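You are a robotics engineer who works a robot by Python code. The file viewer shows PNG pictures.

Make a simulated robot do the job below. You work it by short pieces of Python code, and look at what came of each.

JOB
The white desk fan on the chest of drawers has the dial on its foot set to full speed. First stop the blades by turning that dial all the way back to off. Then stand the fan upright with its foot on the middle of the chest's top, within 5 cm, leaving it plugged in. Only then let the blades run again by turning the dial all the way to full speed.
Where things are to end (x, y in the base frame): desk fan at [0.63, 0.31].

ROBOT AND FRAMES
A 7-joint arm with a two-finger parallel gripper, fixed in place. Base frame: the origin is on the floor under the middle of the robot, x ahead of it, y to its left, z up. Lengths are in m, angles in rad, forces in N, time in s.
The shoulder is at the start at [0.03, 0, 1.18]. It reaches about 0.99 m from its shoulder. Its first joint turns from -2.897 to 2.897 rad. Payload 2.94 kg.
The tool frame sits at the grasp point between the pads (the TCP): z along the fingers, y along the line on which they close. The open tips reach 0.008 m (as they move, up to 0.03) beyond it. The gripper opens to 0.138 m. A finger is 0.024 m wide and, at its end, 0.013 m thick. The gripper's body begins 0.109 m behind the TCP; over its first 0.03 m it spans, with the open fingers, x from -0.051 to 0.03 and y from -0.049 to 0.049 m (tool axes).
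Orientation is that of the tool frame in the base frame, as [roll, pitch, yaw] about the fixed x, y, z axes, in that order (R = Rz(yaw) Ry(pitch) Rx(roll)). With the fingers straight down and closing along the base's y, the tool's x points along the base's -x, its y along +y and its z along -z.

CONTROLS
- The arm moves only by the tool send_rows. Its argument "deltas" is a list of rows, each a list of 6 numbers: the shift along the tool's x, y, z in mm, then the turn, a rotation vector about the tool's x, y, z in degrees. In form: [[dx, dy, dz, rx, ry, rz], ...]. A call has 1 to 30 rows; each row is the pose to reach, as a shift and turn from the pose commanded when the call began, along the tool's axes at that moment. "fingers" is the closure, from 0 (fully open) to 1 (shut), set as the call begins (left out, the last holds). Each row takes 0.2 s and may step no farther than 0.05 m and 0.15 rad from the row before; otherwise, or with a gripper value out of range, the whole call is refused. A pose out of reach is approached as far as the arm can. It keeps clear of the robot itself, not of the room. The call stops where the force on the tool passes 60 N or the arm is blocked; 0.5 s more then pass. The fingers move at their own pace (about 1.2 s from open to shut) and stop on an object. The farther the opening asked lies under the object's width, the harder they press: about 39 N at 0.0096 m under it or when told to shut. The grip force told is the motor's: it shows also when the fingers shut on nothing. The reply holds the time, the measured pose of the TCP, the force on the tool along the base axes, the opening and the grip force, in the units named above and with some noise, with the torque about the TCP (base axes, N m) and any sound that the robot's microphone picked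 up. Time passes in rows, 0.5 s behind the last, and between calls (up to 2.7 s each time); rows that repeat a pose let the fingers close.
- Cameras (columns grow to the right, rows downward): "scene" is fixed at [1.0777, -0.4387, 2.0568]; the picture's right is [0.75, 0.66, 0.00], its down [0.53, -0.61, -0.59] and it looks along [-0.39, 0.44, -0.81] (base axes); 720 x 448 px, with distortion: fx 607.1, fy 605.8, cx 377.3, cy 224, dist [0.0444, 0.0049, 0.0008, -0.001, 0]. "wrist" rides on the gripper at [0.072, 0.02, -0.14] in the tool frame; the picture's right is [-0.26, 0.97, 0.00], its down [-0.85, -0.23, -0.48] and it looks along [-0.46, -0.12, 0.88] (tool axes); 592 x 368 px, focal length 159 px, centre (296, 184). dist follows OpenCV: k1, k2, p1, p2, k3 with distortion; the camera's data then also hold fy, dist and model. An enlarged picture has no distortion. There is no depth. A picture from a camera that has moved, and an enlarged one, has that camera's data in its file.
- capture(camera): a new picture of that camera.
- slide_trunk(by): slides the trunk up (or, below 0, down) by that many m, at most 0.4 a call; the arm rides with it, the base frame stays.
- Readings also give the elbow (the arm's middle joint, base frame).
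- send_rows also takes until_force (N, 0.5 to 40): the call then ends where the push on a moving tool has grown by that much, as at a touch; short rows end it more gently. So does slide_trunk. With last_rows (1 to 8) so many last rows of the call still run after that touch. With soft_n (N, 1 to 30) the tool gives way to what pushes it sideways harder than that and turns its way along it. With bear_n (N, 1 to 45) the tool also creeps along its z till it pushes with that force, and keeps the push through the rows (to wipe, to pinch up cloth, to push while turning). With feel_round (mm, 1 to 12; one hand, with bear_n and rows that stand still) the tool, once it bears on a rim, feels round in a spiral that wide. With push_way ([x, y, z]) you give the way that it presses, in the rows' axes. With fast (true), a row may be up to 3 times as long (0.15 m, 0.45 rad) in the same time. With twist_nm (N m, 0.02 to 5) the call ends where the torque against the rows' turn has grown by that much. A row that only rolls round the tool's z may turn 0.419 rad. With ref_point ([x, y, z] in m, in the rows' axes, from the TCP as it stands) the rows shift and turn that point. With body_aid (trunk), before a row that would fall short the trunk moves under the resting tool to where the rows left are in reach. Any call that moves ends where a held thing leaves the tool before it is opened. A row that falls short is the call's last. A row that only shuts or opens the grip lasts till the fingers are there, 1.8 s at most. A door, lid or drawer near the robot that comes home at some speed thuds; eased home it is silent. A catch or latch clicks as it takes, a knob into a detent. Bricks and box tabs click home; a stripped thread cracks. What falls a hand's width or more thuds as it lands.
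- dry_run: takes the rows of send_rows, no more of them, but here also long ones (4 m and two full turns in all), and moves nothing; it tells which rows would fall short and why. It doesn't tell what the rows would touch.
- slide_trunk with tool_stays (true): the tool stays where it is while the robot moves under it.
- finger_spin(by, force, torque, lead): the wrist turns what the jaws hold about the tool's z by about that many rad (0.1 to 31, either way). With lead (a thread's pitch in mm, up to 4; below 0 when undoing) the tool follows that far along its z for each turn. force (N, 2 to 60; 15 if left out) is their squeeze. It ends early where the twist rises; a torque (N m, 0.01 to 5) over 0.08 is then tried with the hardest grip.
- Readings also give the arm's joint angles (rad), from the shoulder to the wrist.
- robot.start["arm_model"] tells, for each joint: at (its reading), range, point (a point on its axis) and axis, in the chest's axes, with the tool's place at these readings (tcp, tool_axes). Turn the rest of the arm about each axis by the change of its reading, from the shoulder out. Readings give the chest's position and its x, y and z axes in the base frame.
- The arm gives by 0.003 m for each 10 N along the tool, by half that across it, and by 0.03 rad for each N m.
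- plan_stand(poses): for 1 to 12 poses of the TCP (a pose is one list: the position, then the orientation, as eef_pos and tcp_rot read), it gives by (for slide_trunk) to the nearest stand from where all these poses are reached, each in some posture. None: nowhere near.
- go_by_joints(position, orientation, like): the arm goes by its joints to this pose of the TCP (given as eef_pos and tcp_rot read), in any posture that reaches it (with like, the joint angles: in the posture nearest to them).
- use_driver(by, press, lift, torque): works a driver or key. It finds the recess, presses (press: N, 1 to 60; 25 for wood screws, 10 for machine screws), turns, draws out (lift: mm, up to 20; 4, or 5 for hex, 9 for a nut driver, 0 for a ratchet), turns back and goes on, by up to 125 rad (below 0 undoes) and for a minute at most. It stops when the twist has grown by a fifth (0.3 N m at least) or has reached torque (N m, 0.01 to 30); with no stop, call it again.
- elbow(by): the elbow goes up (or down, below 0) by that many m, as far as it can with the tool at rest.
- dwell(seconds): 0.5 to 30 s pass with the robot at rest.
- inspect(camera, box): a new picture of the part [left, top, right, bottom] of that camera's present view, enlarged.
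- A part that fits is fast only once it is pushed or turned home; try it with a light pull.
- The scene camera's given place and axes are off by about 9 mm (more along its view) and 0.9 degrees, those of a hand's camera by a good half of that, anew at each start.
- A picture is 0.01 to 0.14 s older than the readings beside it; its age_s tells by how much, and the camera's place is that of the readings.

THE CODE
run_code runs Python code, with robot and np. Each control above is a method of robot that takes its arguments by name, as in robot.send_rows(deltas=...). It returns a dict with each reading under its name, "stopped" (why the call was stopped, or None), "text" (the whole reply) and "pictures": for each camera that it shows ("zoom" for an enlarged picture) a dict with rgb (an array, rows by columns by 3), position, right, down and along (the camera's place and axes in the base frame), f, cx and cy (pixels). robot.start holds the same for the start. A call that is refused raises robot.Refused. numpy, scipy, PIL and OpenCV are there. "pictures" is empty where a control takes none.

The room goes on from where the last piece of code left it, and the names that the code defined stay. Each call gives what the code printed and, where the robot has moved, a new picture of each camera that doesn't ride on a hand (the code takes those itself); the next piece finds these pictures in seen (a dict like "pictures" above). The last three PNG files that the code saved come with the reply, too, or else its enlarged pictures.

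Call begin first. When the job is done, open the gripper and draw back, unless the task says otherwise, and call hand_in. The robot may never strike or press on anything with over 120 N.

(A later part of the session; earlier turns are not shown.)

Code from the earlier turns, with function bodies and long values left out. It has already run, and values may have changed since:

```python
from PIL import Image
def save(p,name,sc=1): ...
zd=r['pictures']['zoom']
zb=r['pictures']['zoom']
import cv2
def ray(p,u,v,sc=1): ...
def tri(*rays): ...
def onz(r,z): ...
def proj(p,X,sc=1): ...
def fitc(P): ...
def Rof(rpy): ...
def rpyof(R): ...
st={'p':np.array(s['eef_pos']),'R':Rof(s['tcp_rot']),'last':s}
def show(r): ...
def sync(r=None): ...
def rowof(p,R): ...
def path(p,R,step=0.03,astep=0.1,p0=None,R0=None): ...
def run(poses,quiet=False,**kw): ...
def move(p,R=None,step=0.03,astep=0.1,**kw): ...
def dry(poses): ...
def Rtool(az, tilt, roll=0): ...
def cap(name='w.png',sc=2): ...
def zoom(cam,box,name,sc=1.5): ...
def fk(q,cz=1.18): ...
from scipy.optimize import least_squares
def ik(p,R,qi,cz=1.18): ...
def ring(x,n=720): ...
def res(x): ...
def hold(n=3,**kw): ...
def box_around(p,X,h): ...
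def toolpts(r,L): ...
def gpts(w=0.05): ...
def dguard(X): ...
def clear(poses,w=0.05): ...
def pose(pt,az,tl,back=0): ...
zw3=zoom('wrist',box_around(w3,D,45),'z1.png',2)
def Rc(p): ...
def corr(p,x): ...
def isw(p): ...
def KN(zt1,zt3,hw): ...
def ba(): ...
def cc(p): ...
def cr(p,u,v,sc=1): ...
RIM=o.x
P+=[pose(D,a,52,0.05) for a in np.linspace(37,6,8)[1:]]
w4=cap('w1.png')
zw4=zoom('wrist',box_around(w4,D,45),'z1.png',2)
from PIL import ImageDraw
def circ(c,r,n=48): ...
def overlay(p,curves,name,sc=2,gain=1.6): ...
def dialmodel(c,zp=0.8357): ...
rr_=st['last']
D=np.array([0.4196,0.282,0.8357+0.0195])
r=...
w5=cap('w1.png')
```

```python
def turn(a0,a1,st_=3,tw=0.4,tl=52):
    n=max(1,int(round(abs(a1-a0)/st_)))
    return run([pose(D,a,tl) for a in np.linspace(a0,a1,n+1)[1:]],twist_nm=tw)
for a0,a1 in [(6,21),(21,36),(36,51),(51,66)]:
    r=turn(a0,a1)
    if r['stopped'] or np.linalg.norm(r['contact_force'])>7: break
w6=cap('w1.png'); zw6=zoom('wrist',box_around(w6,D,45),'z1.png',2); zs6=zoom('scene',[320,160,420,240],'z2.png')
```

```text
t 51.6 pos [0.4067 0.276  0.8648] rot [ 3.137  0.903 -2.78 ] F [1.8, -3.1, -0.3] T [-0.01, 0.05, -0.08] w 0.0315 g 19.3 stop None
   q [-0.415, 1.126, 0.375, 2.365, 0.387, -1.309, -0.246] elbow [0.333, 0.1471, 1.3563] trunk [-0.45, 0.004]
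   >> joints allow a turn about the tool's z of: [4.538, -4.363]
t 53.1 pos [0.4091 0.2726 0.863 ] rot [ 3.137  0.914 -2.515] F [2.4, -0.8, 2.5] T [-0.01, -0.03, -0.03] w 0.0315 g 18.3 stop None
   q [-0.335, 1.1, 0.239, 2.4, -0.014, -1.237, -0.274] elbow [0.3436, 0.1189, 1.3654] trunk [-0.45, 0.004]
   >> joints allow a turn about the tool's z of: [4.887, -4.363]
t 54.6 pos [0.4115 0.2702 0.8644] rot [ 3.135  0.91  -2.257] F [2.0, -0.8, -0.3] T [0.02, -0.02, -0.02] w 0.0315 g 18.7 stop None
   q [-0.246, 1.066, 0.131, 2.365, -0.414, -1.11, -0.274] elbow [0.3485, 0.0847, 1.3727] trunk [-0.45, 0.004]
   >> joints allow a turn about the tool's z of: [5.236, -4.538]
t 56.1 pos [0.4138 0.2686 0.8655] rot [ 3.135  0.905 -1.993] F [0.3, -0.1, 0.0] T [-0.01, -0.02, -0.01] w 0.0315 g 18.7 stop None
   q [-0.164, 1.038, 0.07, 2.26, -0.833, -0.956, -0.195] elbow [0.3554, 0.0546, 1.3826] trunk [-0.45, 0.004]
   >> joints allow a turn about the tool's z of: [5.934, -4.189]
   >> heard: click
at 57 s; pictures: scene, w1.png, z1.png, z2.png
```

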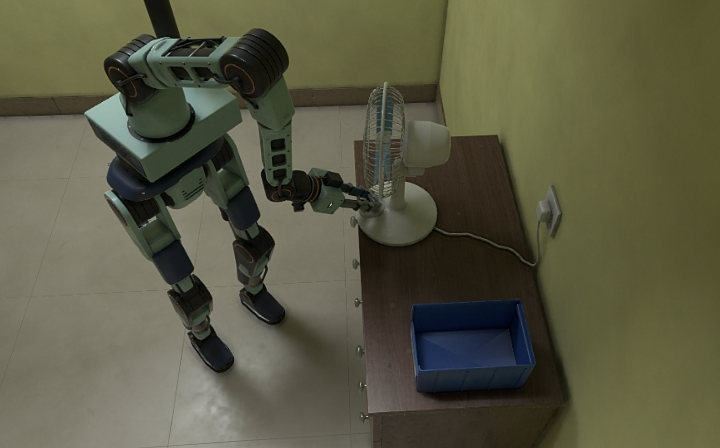

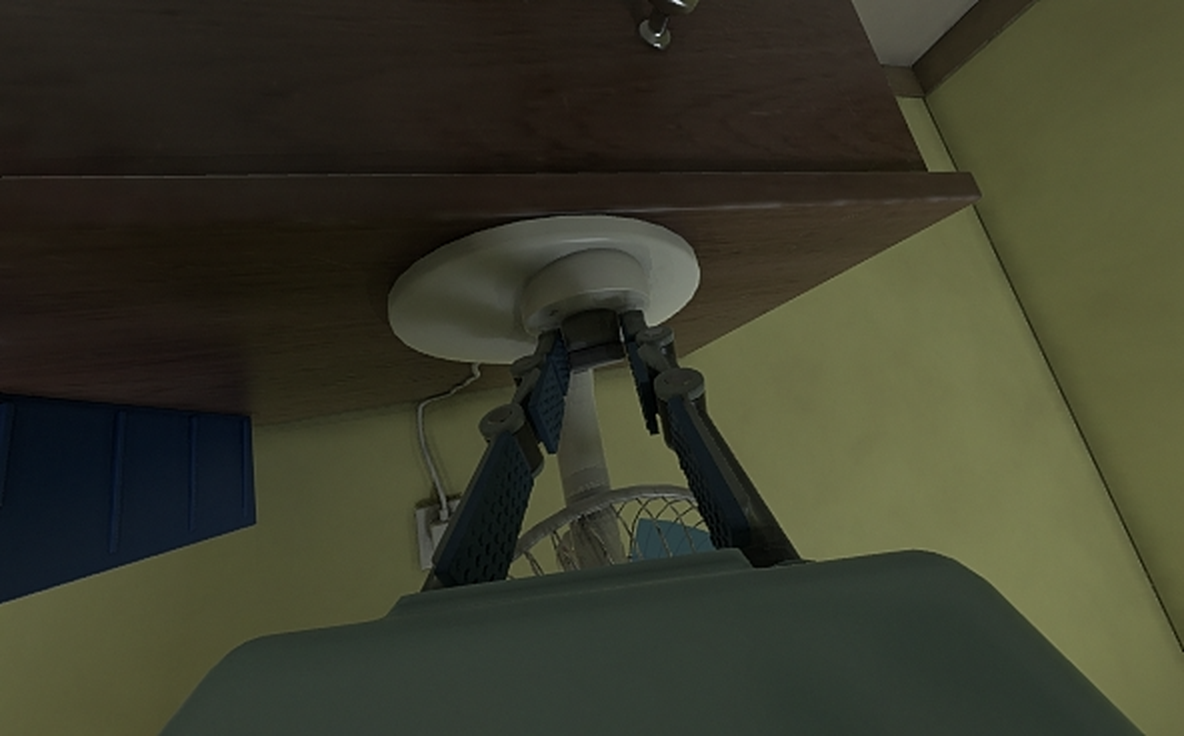

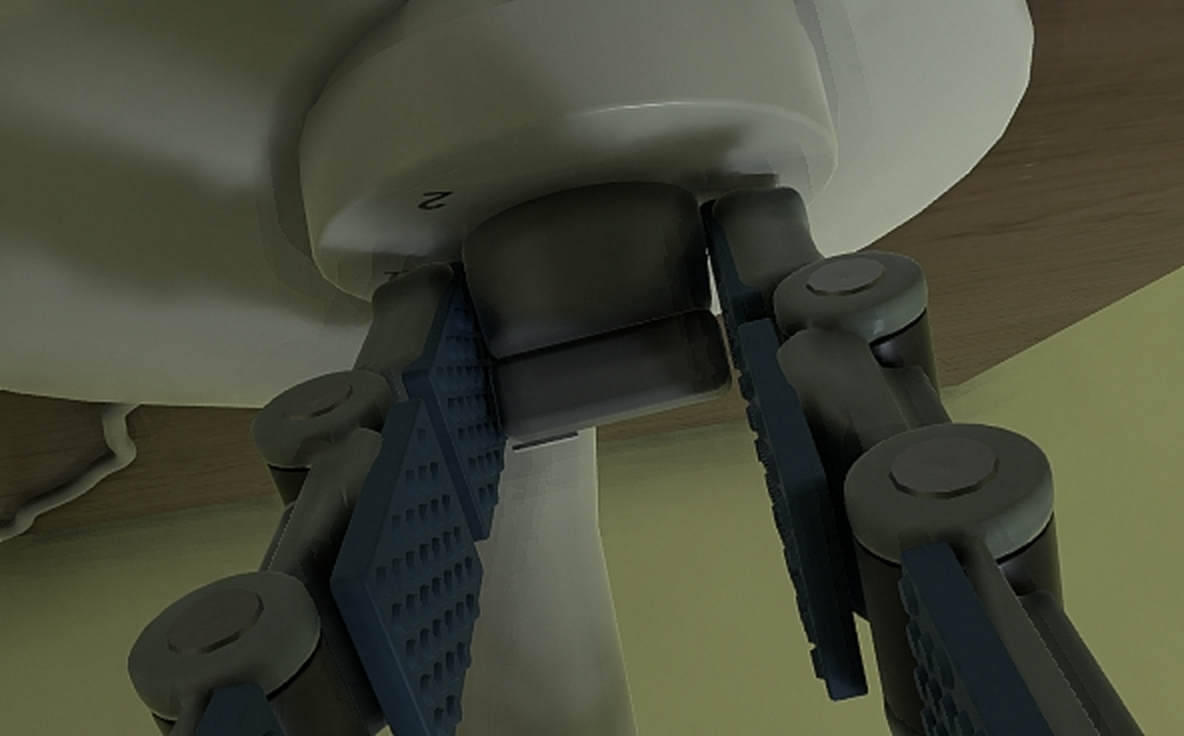

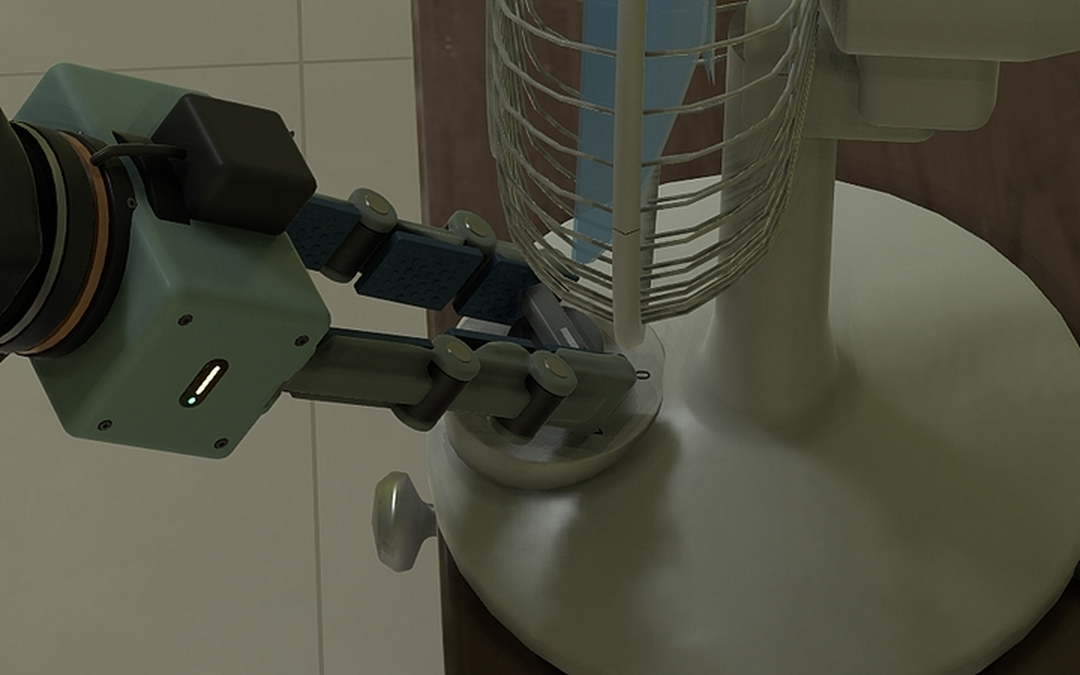

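```python
r=hold(3,fingers=0.63)
r=run([pose(D,a,52) for a in np.linspace(66,6,13)[1:]])
zs=zoom('scene',[345,180,405,230],'z3.png')
r=hold(4,fingers=0.82)
for a0,a1 in [(6,21),(21,36),(36,51),(51,63)]:
    r=turn(a0,a1)
    if r['stopped'] or np.linalg.norm(r['contact_force'])>7: break
w6=cap('w1.png'); zw6=zoom('wrist',box_around(w6,D,45),'z1.png',2); zs6=zoom('scene',[320,160,420,240],'z2.png');save(zs,'z3.png',1.5)
```

```text
t 60.4 pos [0.4139 0.2681 0.865 ] rot [-3.141  0.912 -1.99 ] F [-0.2, 0.1, 0.1] T [0.01, -0.01, 0.04] w 0.0516 g 0.9 stop None
   q [-0.162, 1.044, 0.07, 2.264, -0.827, -0.969, -0.204] elbow [0.3534, 0.0544, 1.3793] trunk [-0.45, 0.004]
   >> mean force: [0.15, -0.13, -0.92]
   >> joints allow a turn about the tool's z of: [5.934, -4.189]
t 63.4 pos [0.4071 0.2792 0.8637] rot [ 3.135  0.908 -3.043] F [0.3, 0.2, 0.4] T [0.02, 0.02, 0.0] w 0.0516 g 0.1 stop None
   q [-0.471, 1.166, 0.499, 2.265, 0.735, -1.372, -0.23] elbow [0.3267, 0.1693, 1.3414] trunk [-0.45, 0.004]
   >> joints allow a turn about the tool's z of: [4.189, -4.189]
t 65.5 pos [0.407  0.2797 0.8637] rot [ 3.137  0.907 -3.041] F [-0.1, 0.6, -0.5] T [0.0, -0.02, 0.01] w 0.0315 g 25.6 stop None
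   q [-0.471, 1.164, 0.497, 2.265, 0.731, -1.372, -0.23] elbow [0.3267, 0.1693, 1.3414] trunk [-0.45, 0.004]
   >> mean force: [0.01, 0.48, 0.12]
   >> joints allow a turn about the tool's z of: [4.189, -4.189]
t 67.0 pos [0.4058 0.2759 0.8634] rot [ 3.137  0.909 -2.779] F [-1.1, 1.4, 0.8] T [-0.02, -0.02, 0.02] w 0.0315 g 25.7 stop None
   q [-0.408, 1.133, 0.379, 2.365, 0.379, -1.319, -0.251] elbow [0.336, 0.1466, 1.3535] trunk [-0.45, 0.004]
   >> joints allow a turn about the tool's z of: [4.538, -4.363]
t 68.5 pos [0.4079 0.2728 0.864 ] rot [ 3.138  0.909 -2.52 ] F [1.8, -2.4, 0.0] T [0.03, 0.01, -0.05] w 0.0315 g 25.7 stop None
   q [-0.332, 1.098, 0.246, 2.4, -0.005, -1.23, -0.278] elbow [0.3442, 0.1138, 1.3656] trunk [-0.45, 0.004]
   >> joints allow a turn about the tool's z of: [4.887, -4.363]
t 70.6 pos [0.4113 0.2699 0.8628] rot [ 3.137  0.91  -2.258] F [0.4, -0.3, -2.9] T [-0.02, 0.07, -0.01] w 0.0315 g 25.7 stop None
   q [-0.239, 1.066, 0.138, 2.365, -0.414, -1.105, -0.281] elbow [0.3505, 0.0824, 1.3723] trunk [-0.45, 0.004]
   >> joints allow a turn about the tool's z of: [5.236, -4.538]
t 71.9 pos [0.414  0.2678 0.8641] rot [ 3.134  0.905 -2.05 ] F [-0.4, -2.9, -4.1] T [-0.12, 0.19, 0.02] w 0.0315 g 26.0 stop None
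   q [-0.169, 1.044, 0.087, 2.286, -0.745, -0.981, -0.225] elbow [0.3512, 0.0573, 1.3833] trunk [-0.45, 0.004]
   >> joints allow a turn about the tool's z of: [5.76, -4.363]
at 73 s; pictures: scene, z1.png, z2.png, z3.png
```

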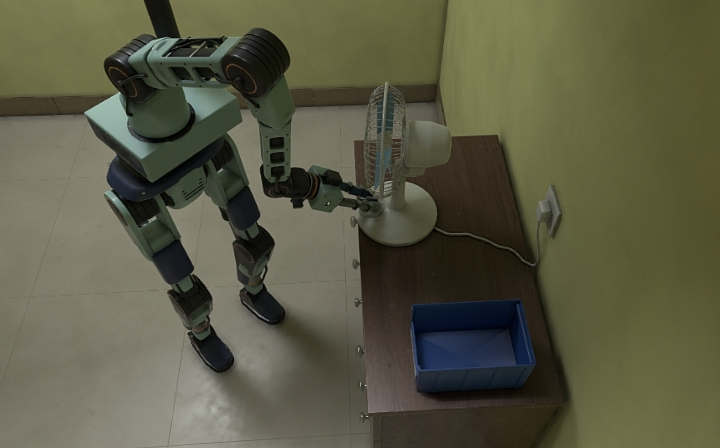

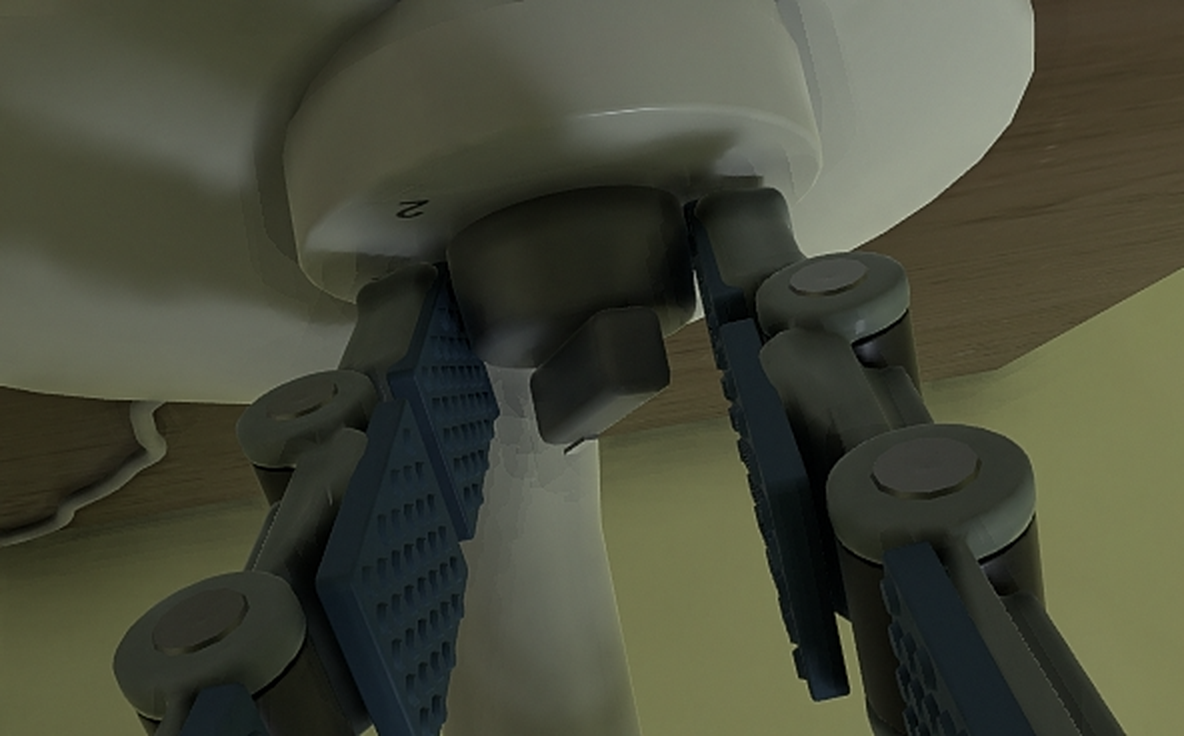

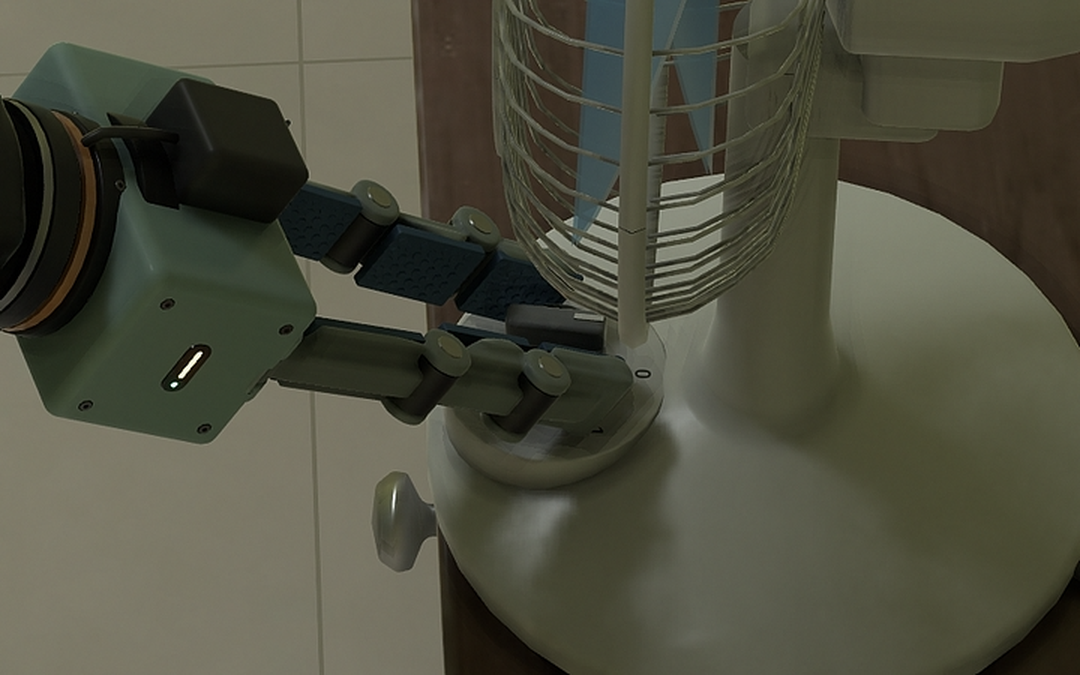

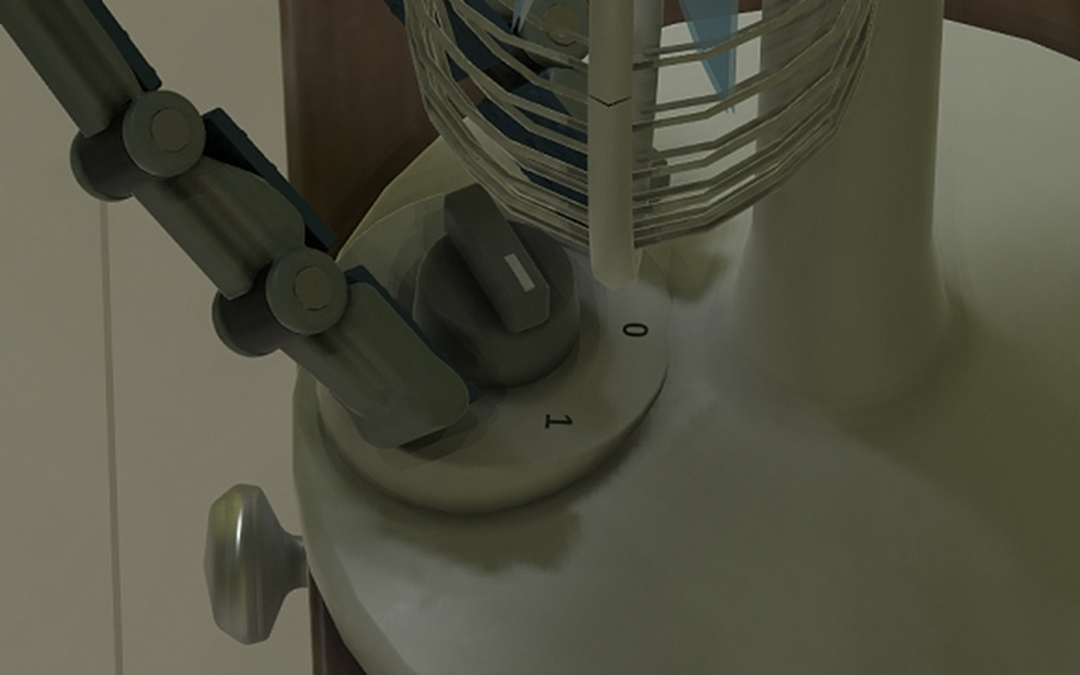

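```python
r=run([pose(D-[0,0,0.0004],a,52) for a in np.linspace(63,68,6)[1:]],twist_nm=0.15)
zs6=zoom('scene',[320,160,420,240],'z2.png')
```

```text
!! stopped/short
t 75.3 pos [0.4146 0.2676 0.8638] rot [ 3.138  0.906 -1.992] F [-2.0, -1.4, 0.1] T [-0.08, 0.12, -0.01] w 0.0311 g 25.5 stop stopped in row 5: the torque grew by the amount asked; the commanded pose is now the measured one
   q [-0.157, 1.042, 0.079, 2.26, -0.826, -0.953, -0.206] elbow [0.3555, 0.0523, 1.3823] trunk [-0.45, 0.003]
   >> joints allow a turn about the tool's z of: [5.934, -4.189]
   >> heard: click
   >> stopped in row 5: the torque grew by the amount asked; the commanded pose is now the measured one
at 75 s; pictures: scene, z2.png
```

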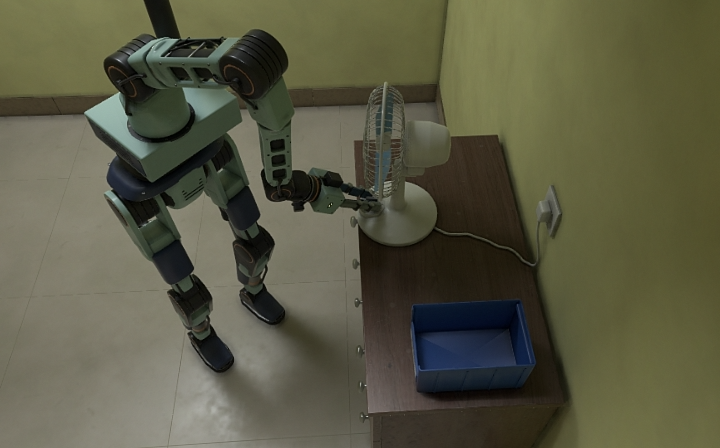

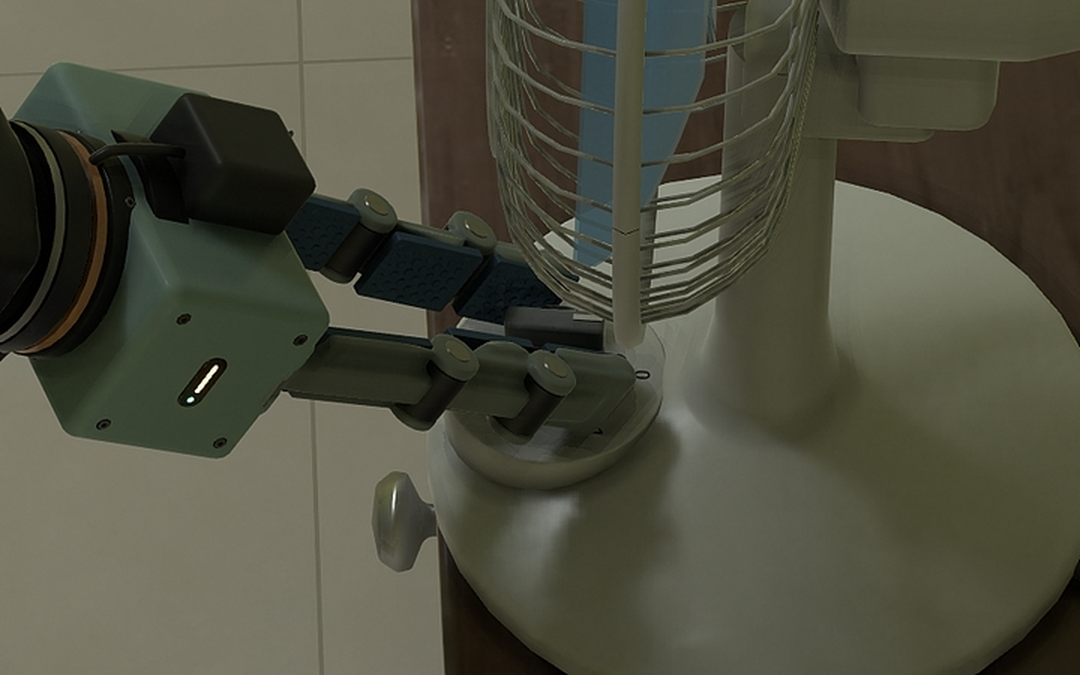

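```python
r=hold(3,fingers=0.6)
r=move(*pose(D,66,52,0.05),step=0.015)
A=[]
for i in range(4):
    A.append(zoom('scene',[345,75,465,250],'tmp.png')); robot.dwell(seconds=3)
for i in range(3): 
    d=np.abs(cv2.GaussianBlur(A[i]['rgb'].astype(float),(7,7),0)-cv2.GaussianBlur(A[i+1]['rgb'].astype(float),(7,7),0)).max(2);print((d>15).sum())
Image.fromarray(np.hstack([a['rgb'][:,200:520] for a in A]).astype(np.uint8)).save('z1.png')
zs=zoom('scene',[345,180,405,230],'z2.png'); w7=cap('w1.png')
```

```text
t 77.2 pos [0.4151 0.2678 0.863 ] rot [ 3.14   0.905 -1.991] F [0.0, -1.1, 0.9] T [-0.01, 0.02, 0.03] w 0.0548 g 0.0 stop None
   q [-0.155, 1.045, 0.079, 2.258, -0.826, -0.955, -0.208] elbow [0.3545, 0.0545, 1.3797] trunk [-0.45, 0.003]
   >> mean force: [-0.19, -0.04, -0.09]
   >> joints allow a turn about the tool's z of: [5.934, -4.189]
t 78.3 pos [0.3981 0.2317 0.8965] rot [ 3.139  0.904 -1.993] F [-0.3, 0.9, 0.6] T [0.0, -0.03, -0.02] w 0.0551 g 0.1 stop None
   q [-0.084, 0.939, 0.042, 2.379, -0.92, -0.976, -0.201] elbow [0.3389, 0.0287, 1.4161] trunk [-0.45, 0.003]
   >> joints allow a turn about the tool's z of: [5.934, -4.014]
364
0
0
at 90 s; pictures: scene, z1.png, z2.png, w1.png
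```

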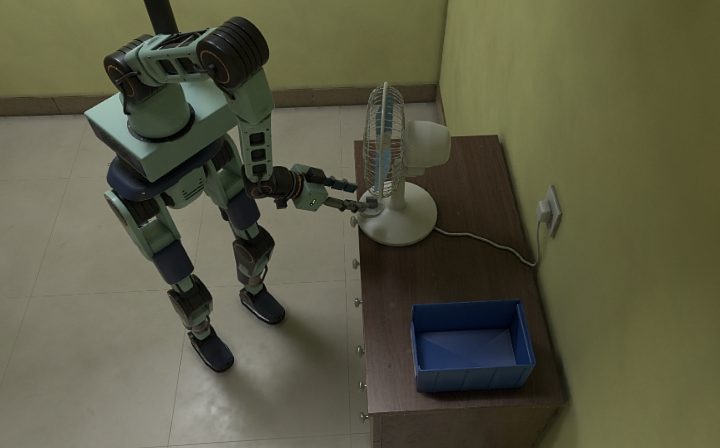

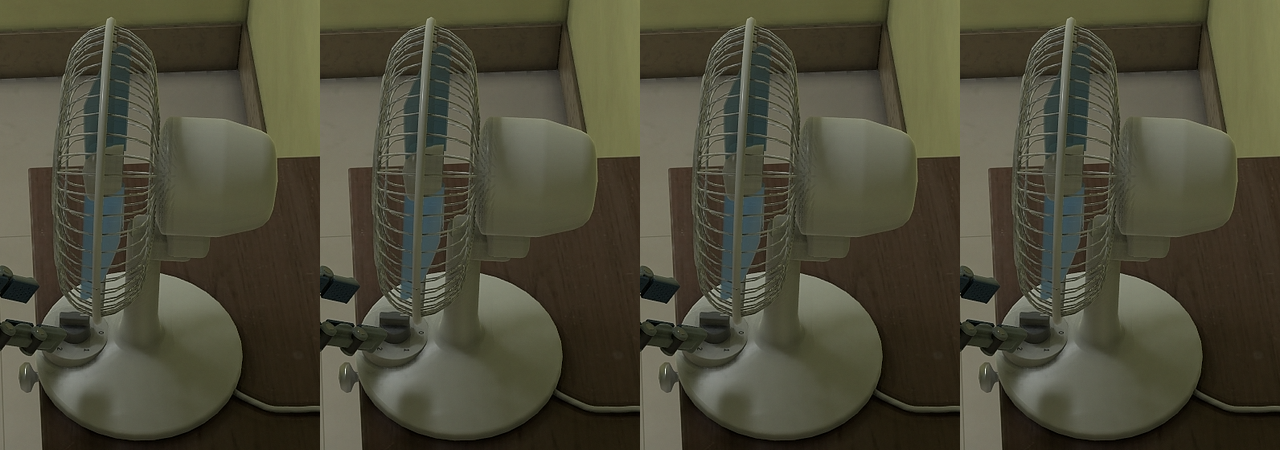

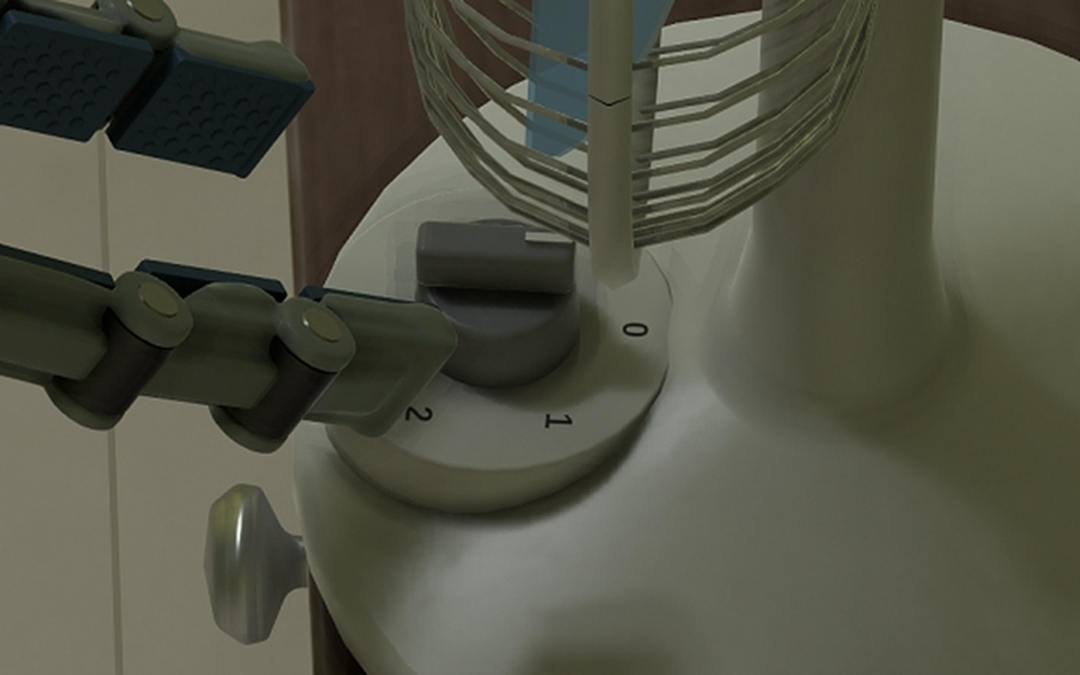

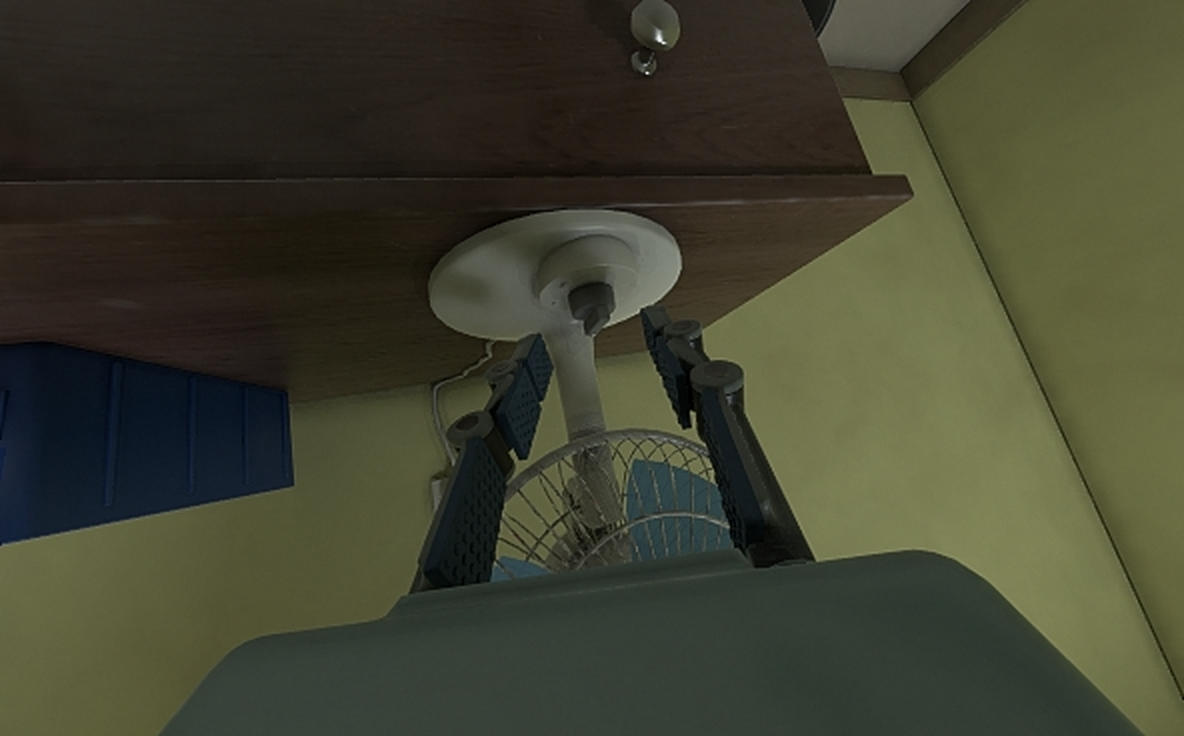

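```python
zw7=zoom('wrist',[240,140,340,290],'tmp.png')
def sil(p,a,b,sc):
    return cr(p,*a,sc),cr(p,*b,sc)
# column silhouettes -> vertical cylinder fit
S=[cr(zw3,612,680,2),cr(zw3,768,680,2),cr(zd,762,100,1.5),cr(zd,939,150,1.5),cr(w7,563,400,2),cr(w7,601,400,2),cr(zw6,610,600,2)]
def f(x): return [abs(np.cross(d[:2]/np.linalg.norm(d[:2]),x[:2]-o[:2]))-x[2] for o,d in S]
o=least_squares(f,[0.472,0.323,0.018]);print(o.x,o.fun)
COL=o.x
def fanmodel(c):
    return [circ([c[0],c[1],z_],COL[2],24) for z_ in (0.85,0.87,0.89,0.91,0.93)]+[circ([c[0],c[1],0.805],0.107,90),ring(RIM,120)]
overlay(zw7,fanmodel(COL),'z1.png');overlay(zb,fanmodel(COL),'z2.png',1.5)
```

```text
[0.4718 0.3224 0.0158] [ 0.0001 -0.0006  0.0007  0.0009 -0.0009  0.0004 -0.0006]
at 90 s; pictures: tmp.png, z1.png, z2.png
```

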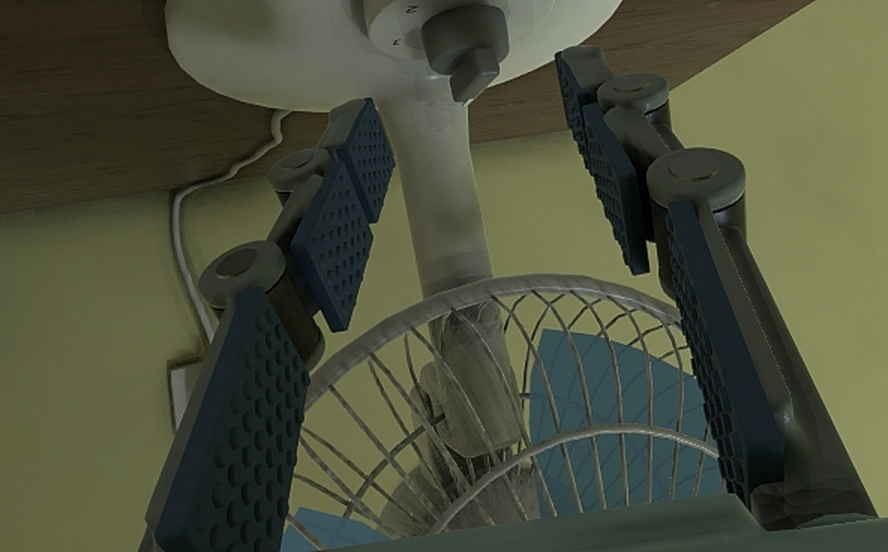

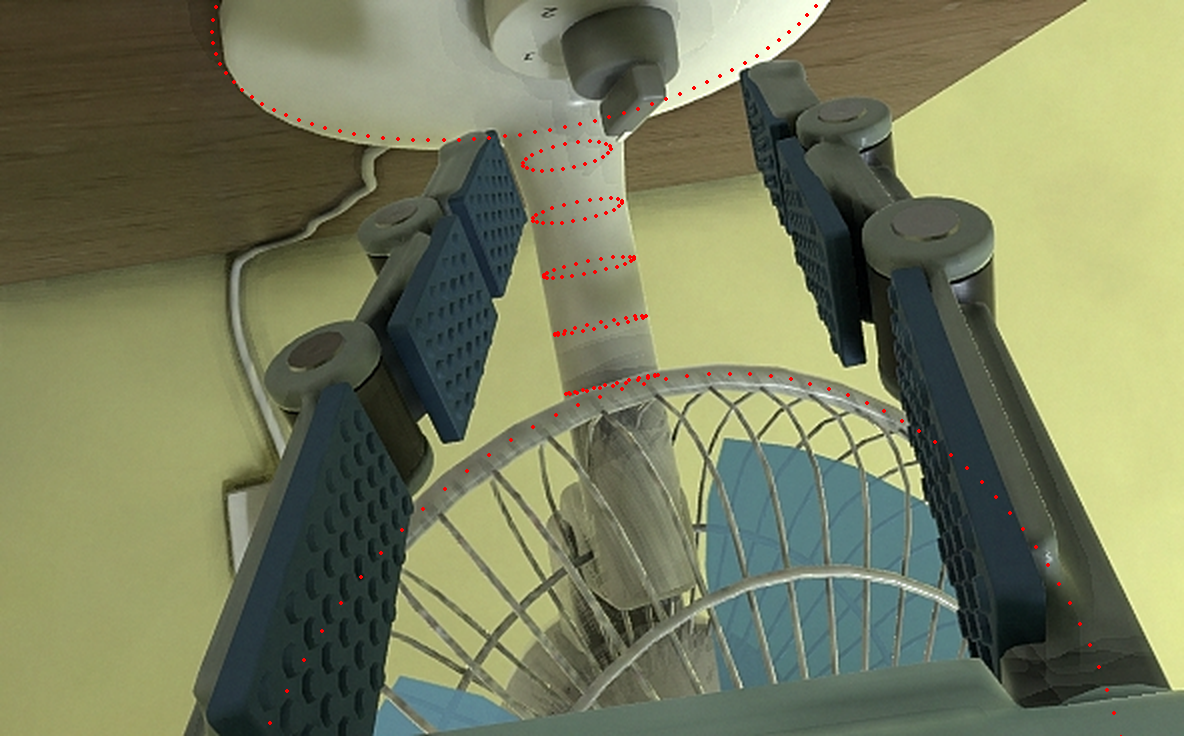

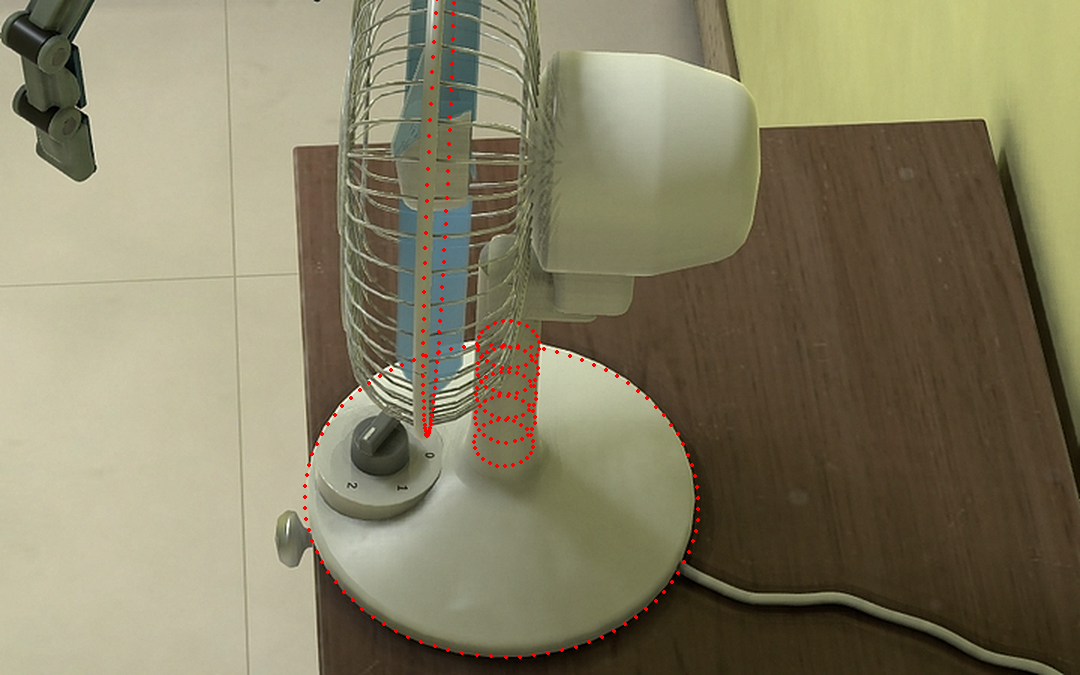

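```python
def gpts(w=0.05):
    L=[]
    def bx(x0,x1,y0,y1,z0,z1,n=5):
        for x in np.linspace(x0,x1,n):
            for y in np.linspace(y0,y1,n):
                for z_ in np.linspace(z0,z1,n if z1-z0<0.06 else 9): L.append((x,y,z_))
    for sg in (-1,1):
        bx(-.012,.012,sg*w/2,sg*(w/2+.014),-0.04,.03,3); bx(-.015,.015,sg*w/2,sg*(w/2+.024),-.11,-.0,3)
    bx(-.031,.031,-.05,.05,-.17,-.109,5); bx(-.052,-.03,-.022,.022,-.17,-.115,4); bx(.05,.095,-.002,.042,-.175,-.125,4)
    for z_ in np.linspace(-.31,-.17,8):
        for t in np.linspace(0,2*np.pi,12,endpoint=False): L.append((.045*np.cos(t),.045*np.sin(t),z_))
    return np.array(L)
def ddial(X,Dc):
    dr=np.maximum(np.linalg.norm(X[:,:2]-Dc[:2],axis=1)-0.016,0);dz=np.maximum(X[:,2]-0.863,0);return np.hypot(dr,dz)
def gp(c,z_,az,tl,roll,back=0,g=0.012):
    R=Rtool(az,tl,roll);return np.array([c[0],c[1],z_])-R@np.array([0,0,g+back]),R
TG=np.array([0.632,0.309])
qn=np.array(st['last']['joint angles'])
g_=gpts(0.05)
for roll in (0,180):
  for az in (38,60,80,100):
    for tl in (75,82,90):
      for z_ in (0.885,0.895):
        p,R=gp(COL,z_,az,tl,roll);X=p+g_@R.T
        qi=qn.copy();qi[6]+=-np.pi*(roll>0)*-1 if roll else 0
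        e=[]
        for cz in (1.23,1.1,0.95):
            q,e1=ik(p,R,qi,cz);q2,e2=ik(*gp(TG,z_,az,tl,roll),q,cz);e.append((round(e1,3),round(e2,3),round(q[5],2),round(q[3],2)))
        print(roll,az,tl,z_,'guard %.3f dial %.3f table %.3f'%(dguard(X).min(),ddial(X,D).min(),X[:,2].min()-0.797),[tuple(map(float,a)) for a in e])
```

```text
0 38 75 0.885 guard 0.011 dial 0.024 table 0.032 [(0.0, 0.0, -1.57, 2.19), (0.0, 0.0, -1.44, 2.44), (0.0, 0.0, -1.01, 2.55)]
0 38 75 0.895 guard 0.003 dial 0.033 table 0.042 [(0.0, 0.0, -1.56, 2.22), (0.0, 0.0, -1.42, 2.46), (0.0, 0.0, -0.98, 2.55)]
0 38 82 0.885 guard 0.016 dial 0.018 table 0.013 [(0.0, 0.0, -1.68, 2.13), (0.0, 0.0, -1.62, 2.41), (0.0, 0.0, -1.27, 2.57)]
0 38 82 0.895 guard 0.006 dial 0.027 table 0.023 [(0.0, 0.0, -1.68, 2.15), (0.0, 0.0, -1.61, 2.42), (0.001, 0.0, -1.23, 2.57)]
0 38 90 0.885 guard 0.021 dial 0.011 table -0.007 [(0.0, 0.0, -1.79, 2.03), (0.0, 0.0, -1.78, 2.34), (0.0, 0.0, -1.53, 2.55)]
0 38 90 0.895 guard 0.011 dial 0.019 table 0.003 [(0.0, 0.0, -1.79, 2.05), (0.0, 0.0, -1.77, 2.36), (0.0, 0.0, -1.5, 2.56)]
0 60 75 0.885 guard 0.011 dial 0.018 table 0.032 [(0.0, 0.0, -1.31, 2.09), (0.0, 0.0, -1.22, 2.32), (0.0, 0.0, -1.01, 2.41)]
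0 60 75 0.895 guard 0.002 dial 0.028 table 0.042 [(0.0, 0.0, -1.3, 2.11), (0.0, 0.0, -1.21, 2.33), (0.0, 0.0, -0.99, 2.41)]
0 60 82 0.885 guard 0.016 dial 0.013 table 0.013 [(0.0, 0.0, -1.42, 2.02), (0.0, 0.0, -1.36, 2.28), (0.0, 0.0, -1.19, 2.43)]
0 60 82 0.895 guard 0.006 dial 0.023 table 0.023 [(0.0, 0.0, -1.42, 2.04), (0.0, 0.0, -1.35, 2.3), (0.0, 0.0, -1.17, 2.43)]
0 60 90 0.885 guard 0.020 dial 0.007 table -0.007 [(0.0, 0.0, -1.53, 1.92), (0.0, 0.0, -1.5, 2.22), (0.0, 0.0, -1.37, 2.42)]
0 60 90 0.895 guard 0.010 dial 0.017 table 0.003 [(0.0, 0.0, -1.53, 1.95), (0.0, 0.0, -1.49, 2.24), (0.0, 0.0, -1.36, 2.42)]
0 80 75 0.885 guard 0.004 dial 0.015 table 0.032 [(0.0, 0.0, -1.24, 1.85), (0.0, 0.0, -1.2, 2.07), (0.0, 0.0, -1.17, 2.15)]
0 80 75 0.895 guard -0.002 dial 0.025 table 0.042 [(0.0, 0.0, -1.24, 1.87), (0.0, 0.0, -1.2, 2.08), (0.0, 0.0, -1.17, 2.15)]
0 80 82 0.885 guard 0.016 dial 0.012 table 0.013 [(0.0, 0.0, -1.36, 1.78), (0.0, 0.0, -1.31, 2.03), (0.0, 0.0, -1.28, 2.16)]
0 80 82 0.895 guard 0.006 dial 0.022 table 0.023 [(0.0, 0.0, -1.35, 1.8), (0.0, 0.0, -1.31, 2.04), (0.0, 0.0, -1.28, 2.16)]
0 80 90 0.885 guard 0.019 dial 0.007 table -0.007 [(0.0, 0.0, -1.48, 1.68), (0.0, 0.0, -1.44, 1.97), (0.0, 0.0, -1.4, 2.14)]
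0 80 90 0.895 guard 0.009 dial 0.017 table 0.003 [(0.0, 0.0, -1.48, 1.71), (0.0, 0.0, -1.44, 1.99), (0.0, 0.0, -1.4, 2.15)]
0 100 75 0.885 guard -0.002 dial 0.011 table 0.032 [(0.0, 0.0, -1.42, 1.52), (0.0, 0.0, -1.41, 1.73), (0.0, 0.0, -1.45, 1.81)]
0 100 75 0.895 guard -0.009 dial 0.021 table 0.042 [(0.0, 0.0, -1.42, 1.54), (0.0, 0.0, -1.41, 1.74), (0.0, 0.0, -1.45, 1.81)]
0 100 82 0.885 guard 0.014 dial 0.009 table 0.013 [(0.0, 0.005, -1.52, 1.44), (0.0, 0.0, -1.5, 1.69), (0.0, 0.0, -1.52, 1.81)]
0 100 82 0.895 guard 0.006 dial 0.019 table 0.023 [(0.0, 0.002, -1.52, 1.46), (0.0, 0.0, -1.5, 1.7), (0.0, 0.0, -1.52, 1.81)]
0 100 90 0.885 guard 0.019 dial 0.007 table -0.007 [(0.0, 0.018, -1.64, 1.33), (0.0, 0.0, -1.61, 1.63), (0.0, 0.0, -1.6, 1.79)]
0 100 90 0.895 guard 0.009 dial 0.017 table 0.003 [(0.0, 0.015, -1.64, 1.36), (0.0, 0.0, -1.6, 1.64), (0.0, 0.0, -1.6, 1.8)]
180 38 75 0.885 guard 0.011 dial 0.024 table 0.071 [(0.0, 0.0, -1.57, 2.19), (0.0, 0.0, -1.44, 2.44), (0.0, 0.0, -1.01, 2.55)]
180 38 75 0.895 guard 0.003 dial 0.033 table 0.081 [(0.0, 0.0, -1.56, 2.22), (0.0, 0.0, -1.42, 2.46), (0.0, 0.0, -0.97, 2.55)]
180 38 82 0.885 guard 0.016 dial 0.018 table 0.054 [(0.0, 0.0, -1.68, 2.13), (0.0, 0.0, -1.62, 2.41), (0.0, 0.0, -1.27, 2.57)]
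180 38 82 0.895 guard 0.006 dial 0.027 table 0.064 [(0.0, 0.0, -1.68, 2.15), (0.0, 0.0, -1.61, 2.42), (0.001, 0.0, -1.23, 2.57)]
180 38 90 0.885 guard 0.021 dial 0.011 table 0.036 [(0.0, 0.0, -1.79, 2.03), (0.0, 0.0, -1.78, 2.34), (0.0, 0.0, -1.53, 2.55)]
180 38 90 0.895 guard 0.011 dial 0.019 table 0.046 [(0.0, 0.0, -1.79, 2.05), (0.0, 0.0, -1.77, 2.36), (0.0, 0.0, -1.5, 2.56)]
180 60 75 0.885 guard -0.001 dial 0.018 table 0.071 [(0.0, 0.0, -1.31, 2.09), (0.0, 0.0, -1.22, 2.32), (0.0, 0.0, -0.7, 2.41)]
180 60 75 0.895 guard -0.003 dial 0.028 table 0.081 [(0.0, 0.0, -1.3, 2.11), (0.0, 0.0, -1.2, 2.33), (0.0, 0.0, -0.66, 2.41)]
180 60 82 0.885 guard 0.016 dial 0.013 table 0.054 [(0.0, 0.003, -1.42, 2.02), (0.0, 0.0, -1.36, 2.28), (0.0, 0.0, -0.94, 2.43)]
180 60 82 0.895 guard 0.006 dial 0.023 table 0.064 [(0.0, 0.002, -1.42, 2.04), (0.0, 0.0, -1.35, 2.3), (0.0, 0.0, -0.9, 2.43)]
180 60 90 0.885 guard 0.020 dial 0.007 table 0.036 [(0.0, 0.009, -1.53, 1.92), (0.0, 0.001, -1.5, 2.22), (0.0, 0.0, -1.23, 2.42)]
180 60 90 0.895 guard 0.010 dial 0.017 table 0.046 [(0.0, 0.008, -1.53, 1.95), (0.0, 0.0, -1.49, 2.24), (0.0, 0.0, -1.19, 2.42)]
180 80 75 0.885 guard -0.018 dial 0.015 table 0.071 [(0.011, 0.081, -0.75, 1.89), (0.02, 0.081, -0.33, 2.13), (0.0, 0.0, 0.24, 2.15)]
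180 80 75 0.895 guard -0.021 dial 0.025 table 0.081 [(0.011, 0.08, -0.73, 1.91), (0.02, 0.081, -0.28, 2.15), (0.0, 0.0, 0.25, 2.15)]
180 80 82 0.885 guard 0.001 dial 0.012 table 0.054 [(0.013, 0.085, -0.97, 1.82), (0.021, 0.085, -0.64, 2.1), (0.0, 0.0, 0.24, 2.16)]
180 80 82 0.895 guard -0.003 dial 0.022 table 0.064 [(0.013, 0.085, -0.95, 1.85), (0.022, 0.085, -0.6, 2.11), (0.0, 0.0, 0.24, 2.16)]
180 80 90 0.885 guard 0.019 dial 0.007 table 0.036 [(0.015, 0.092, -1.18, 1.73), (0.02, 0.089, -0.94, 2.03), (0.031, 0.0, -0.11, 2.25)]
180 80 90 0.895 guard 0.009 dial 0.017 table 0.046 [(0.015, 0.091, -1.17, 1.76), (0.021, 0.089, -0.91, 2.05), (0.03, 0.0, -0.02, 2.25)]
180 100 75 0.885 guard -0.027 dial 0.011 table 0.071 [(0.077, 0.154, -1.16, 1.8), (0.097, 0.167, -0.98, 2.06), (0.0, 0.0, 0.76, 1.81)]
180 100 75 0.895 guard -0.031 dial 0.021 table 0.081 [(0.078, 0.155, -1.16, 1.82), (0.099, 0.168, -0.95, 2.08), (0.0, 0.0, 0.76, 1.81)]
180 100 82 0.885 guard -0.008 dial 0.009 table 0.054 [(0.079, 0.16, -1.33, 1.73), (0.095, 0.169, -1.23, 1.99), (0.0, 0.0, 0.76, 1.81)]
180 100 82 0.895 guard -0.012 dial 0.019 table 0.064 [(0.079, 0.16, -1.32, 1.75), (0.097, 0.17, -1.22, 2.01), (0.0, 0.0, 0.76, 1.81)]
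180 100 90 0.885 guard 0.014 dial 0.007 table 0.036 [(0.081, 0.167, -1.49, 1.65), (0.093, 0.172, -1.45, 1.92), (0.0, 0.0, 0.78, 1.79)]
180 100 90 0.895 guard 0.009 dial 0.017 table 0.046 [(0.082, 0.167, -1.49, 1.67), (0.094, 0.173, -1.44, 1.94), (0.0, 0.0, 0.77, 1.8)]
at 90 s; pictures: none, as the robot has not moved
```

```python
def chk(poses,w=0.06,Dc=None):
    g=gpts(w);Dc=D if Dc is None else Dc
    return np.array([(dguard(p+g@R.T).min(),ddial(p+g@R.T,Dc).min(),(p+g@R.T)[:,2].min()-0.797) for p,R in poses]).T.round(3)
nv=np.array([np.cos(np.radians(38)),np.sin(np.radians(38)),0])
pg,Rg=gp(COL,0.882,38,77,0)
P=path(pg-0.11*nv+[0,0,0.012],Rg,step=0.02,astep=0.08)
P2=path(pg,Rg,step=0.012,p0=P[-1][0],R0=Rg)
print(chk(P));print(chk(P2));r=dry(P+P2)
if 'would fall short' not in r['text'] and chk(P).min()>0.012:
    run(P,fingers=0.55);w8=cap('w1.png');zs8=zoom('scene',[250,120,450,260],'z2.png')
```

```text
[[0.041 0.043 0.042 0.042 0.041 0.041 0.042 0.042 0.043]
 [0.03  0.03  0.029 0.029 0.028 0.028 0.029 0.029 0.03 ]
 [0.072 0.073 0.074 0.071 0.063 0.056 0.049 0.042 0.035]]
[[0.037 0.033 0.03  0.027 0.025 0.022 0.02  0.019 0.018 0.017]
 [0.023 0.019 0.018 0.019 0.019 0.019 0.02  0.021 0.022 0.023]
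 [0.034 0.033 0.032 0.03  0.029 0.028 0.027 0.026 0.024 0.023]]
every row is in reach
t 92.7 pos [0.3761 0.2477 0.8971] rot [-3.133  1.345 -2.468] F [0.6, -0.3, 0.4] T [0.0, -0.04, 0.01] w 0.0618 g 0.1 stop None
   q [-0.028, 1.484, 0.281, 2.433, -0.522, -1.866, -0.63] elbow [0.3902, 0.0207, 1.2225] trunk [-0.45, 0.003]
   >> joints allow a turn about the tool's z of: [4.538, -2.793]
at 93 s; pictures: scene, w1.png, z2.png
```

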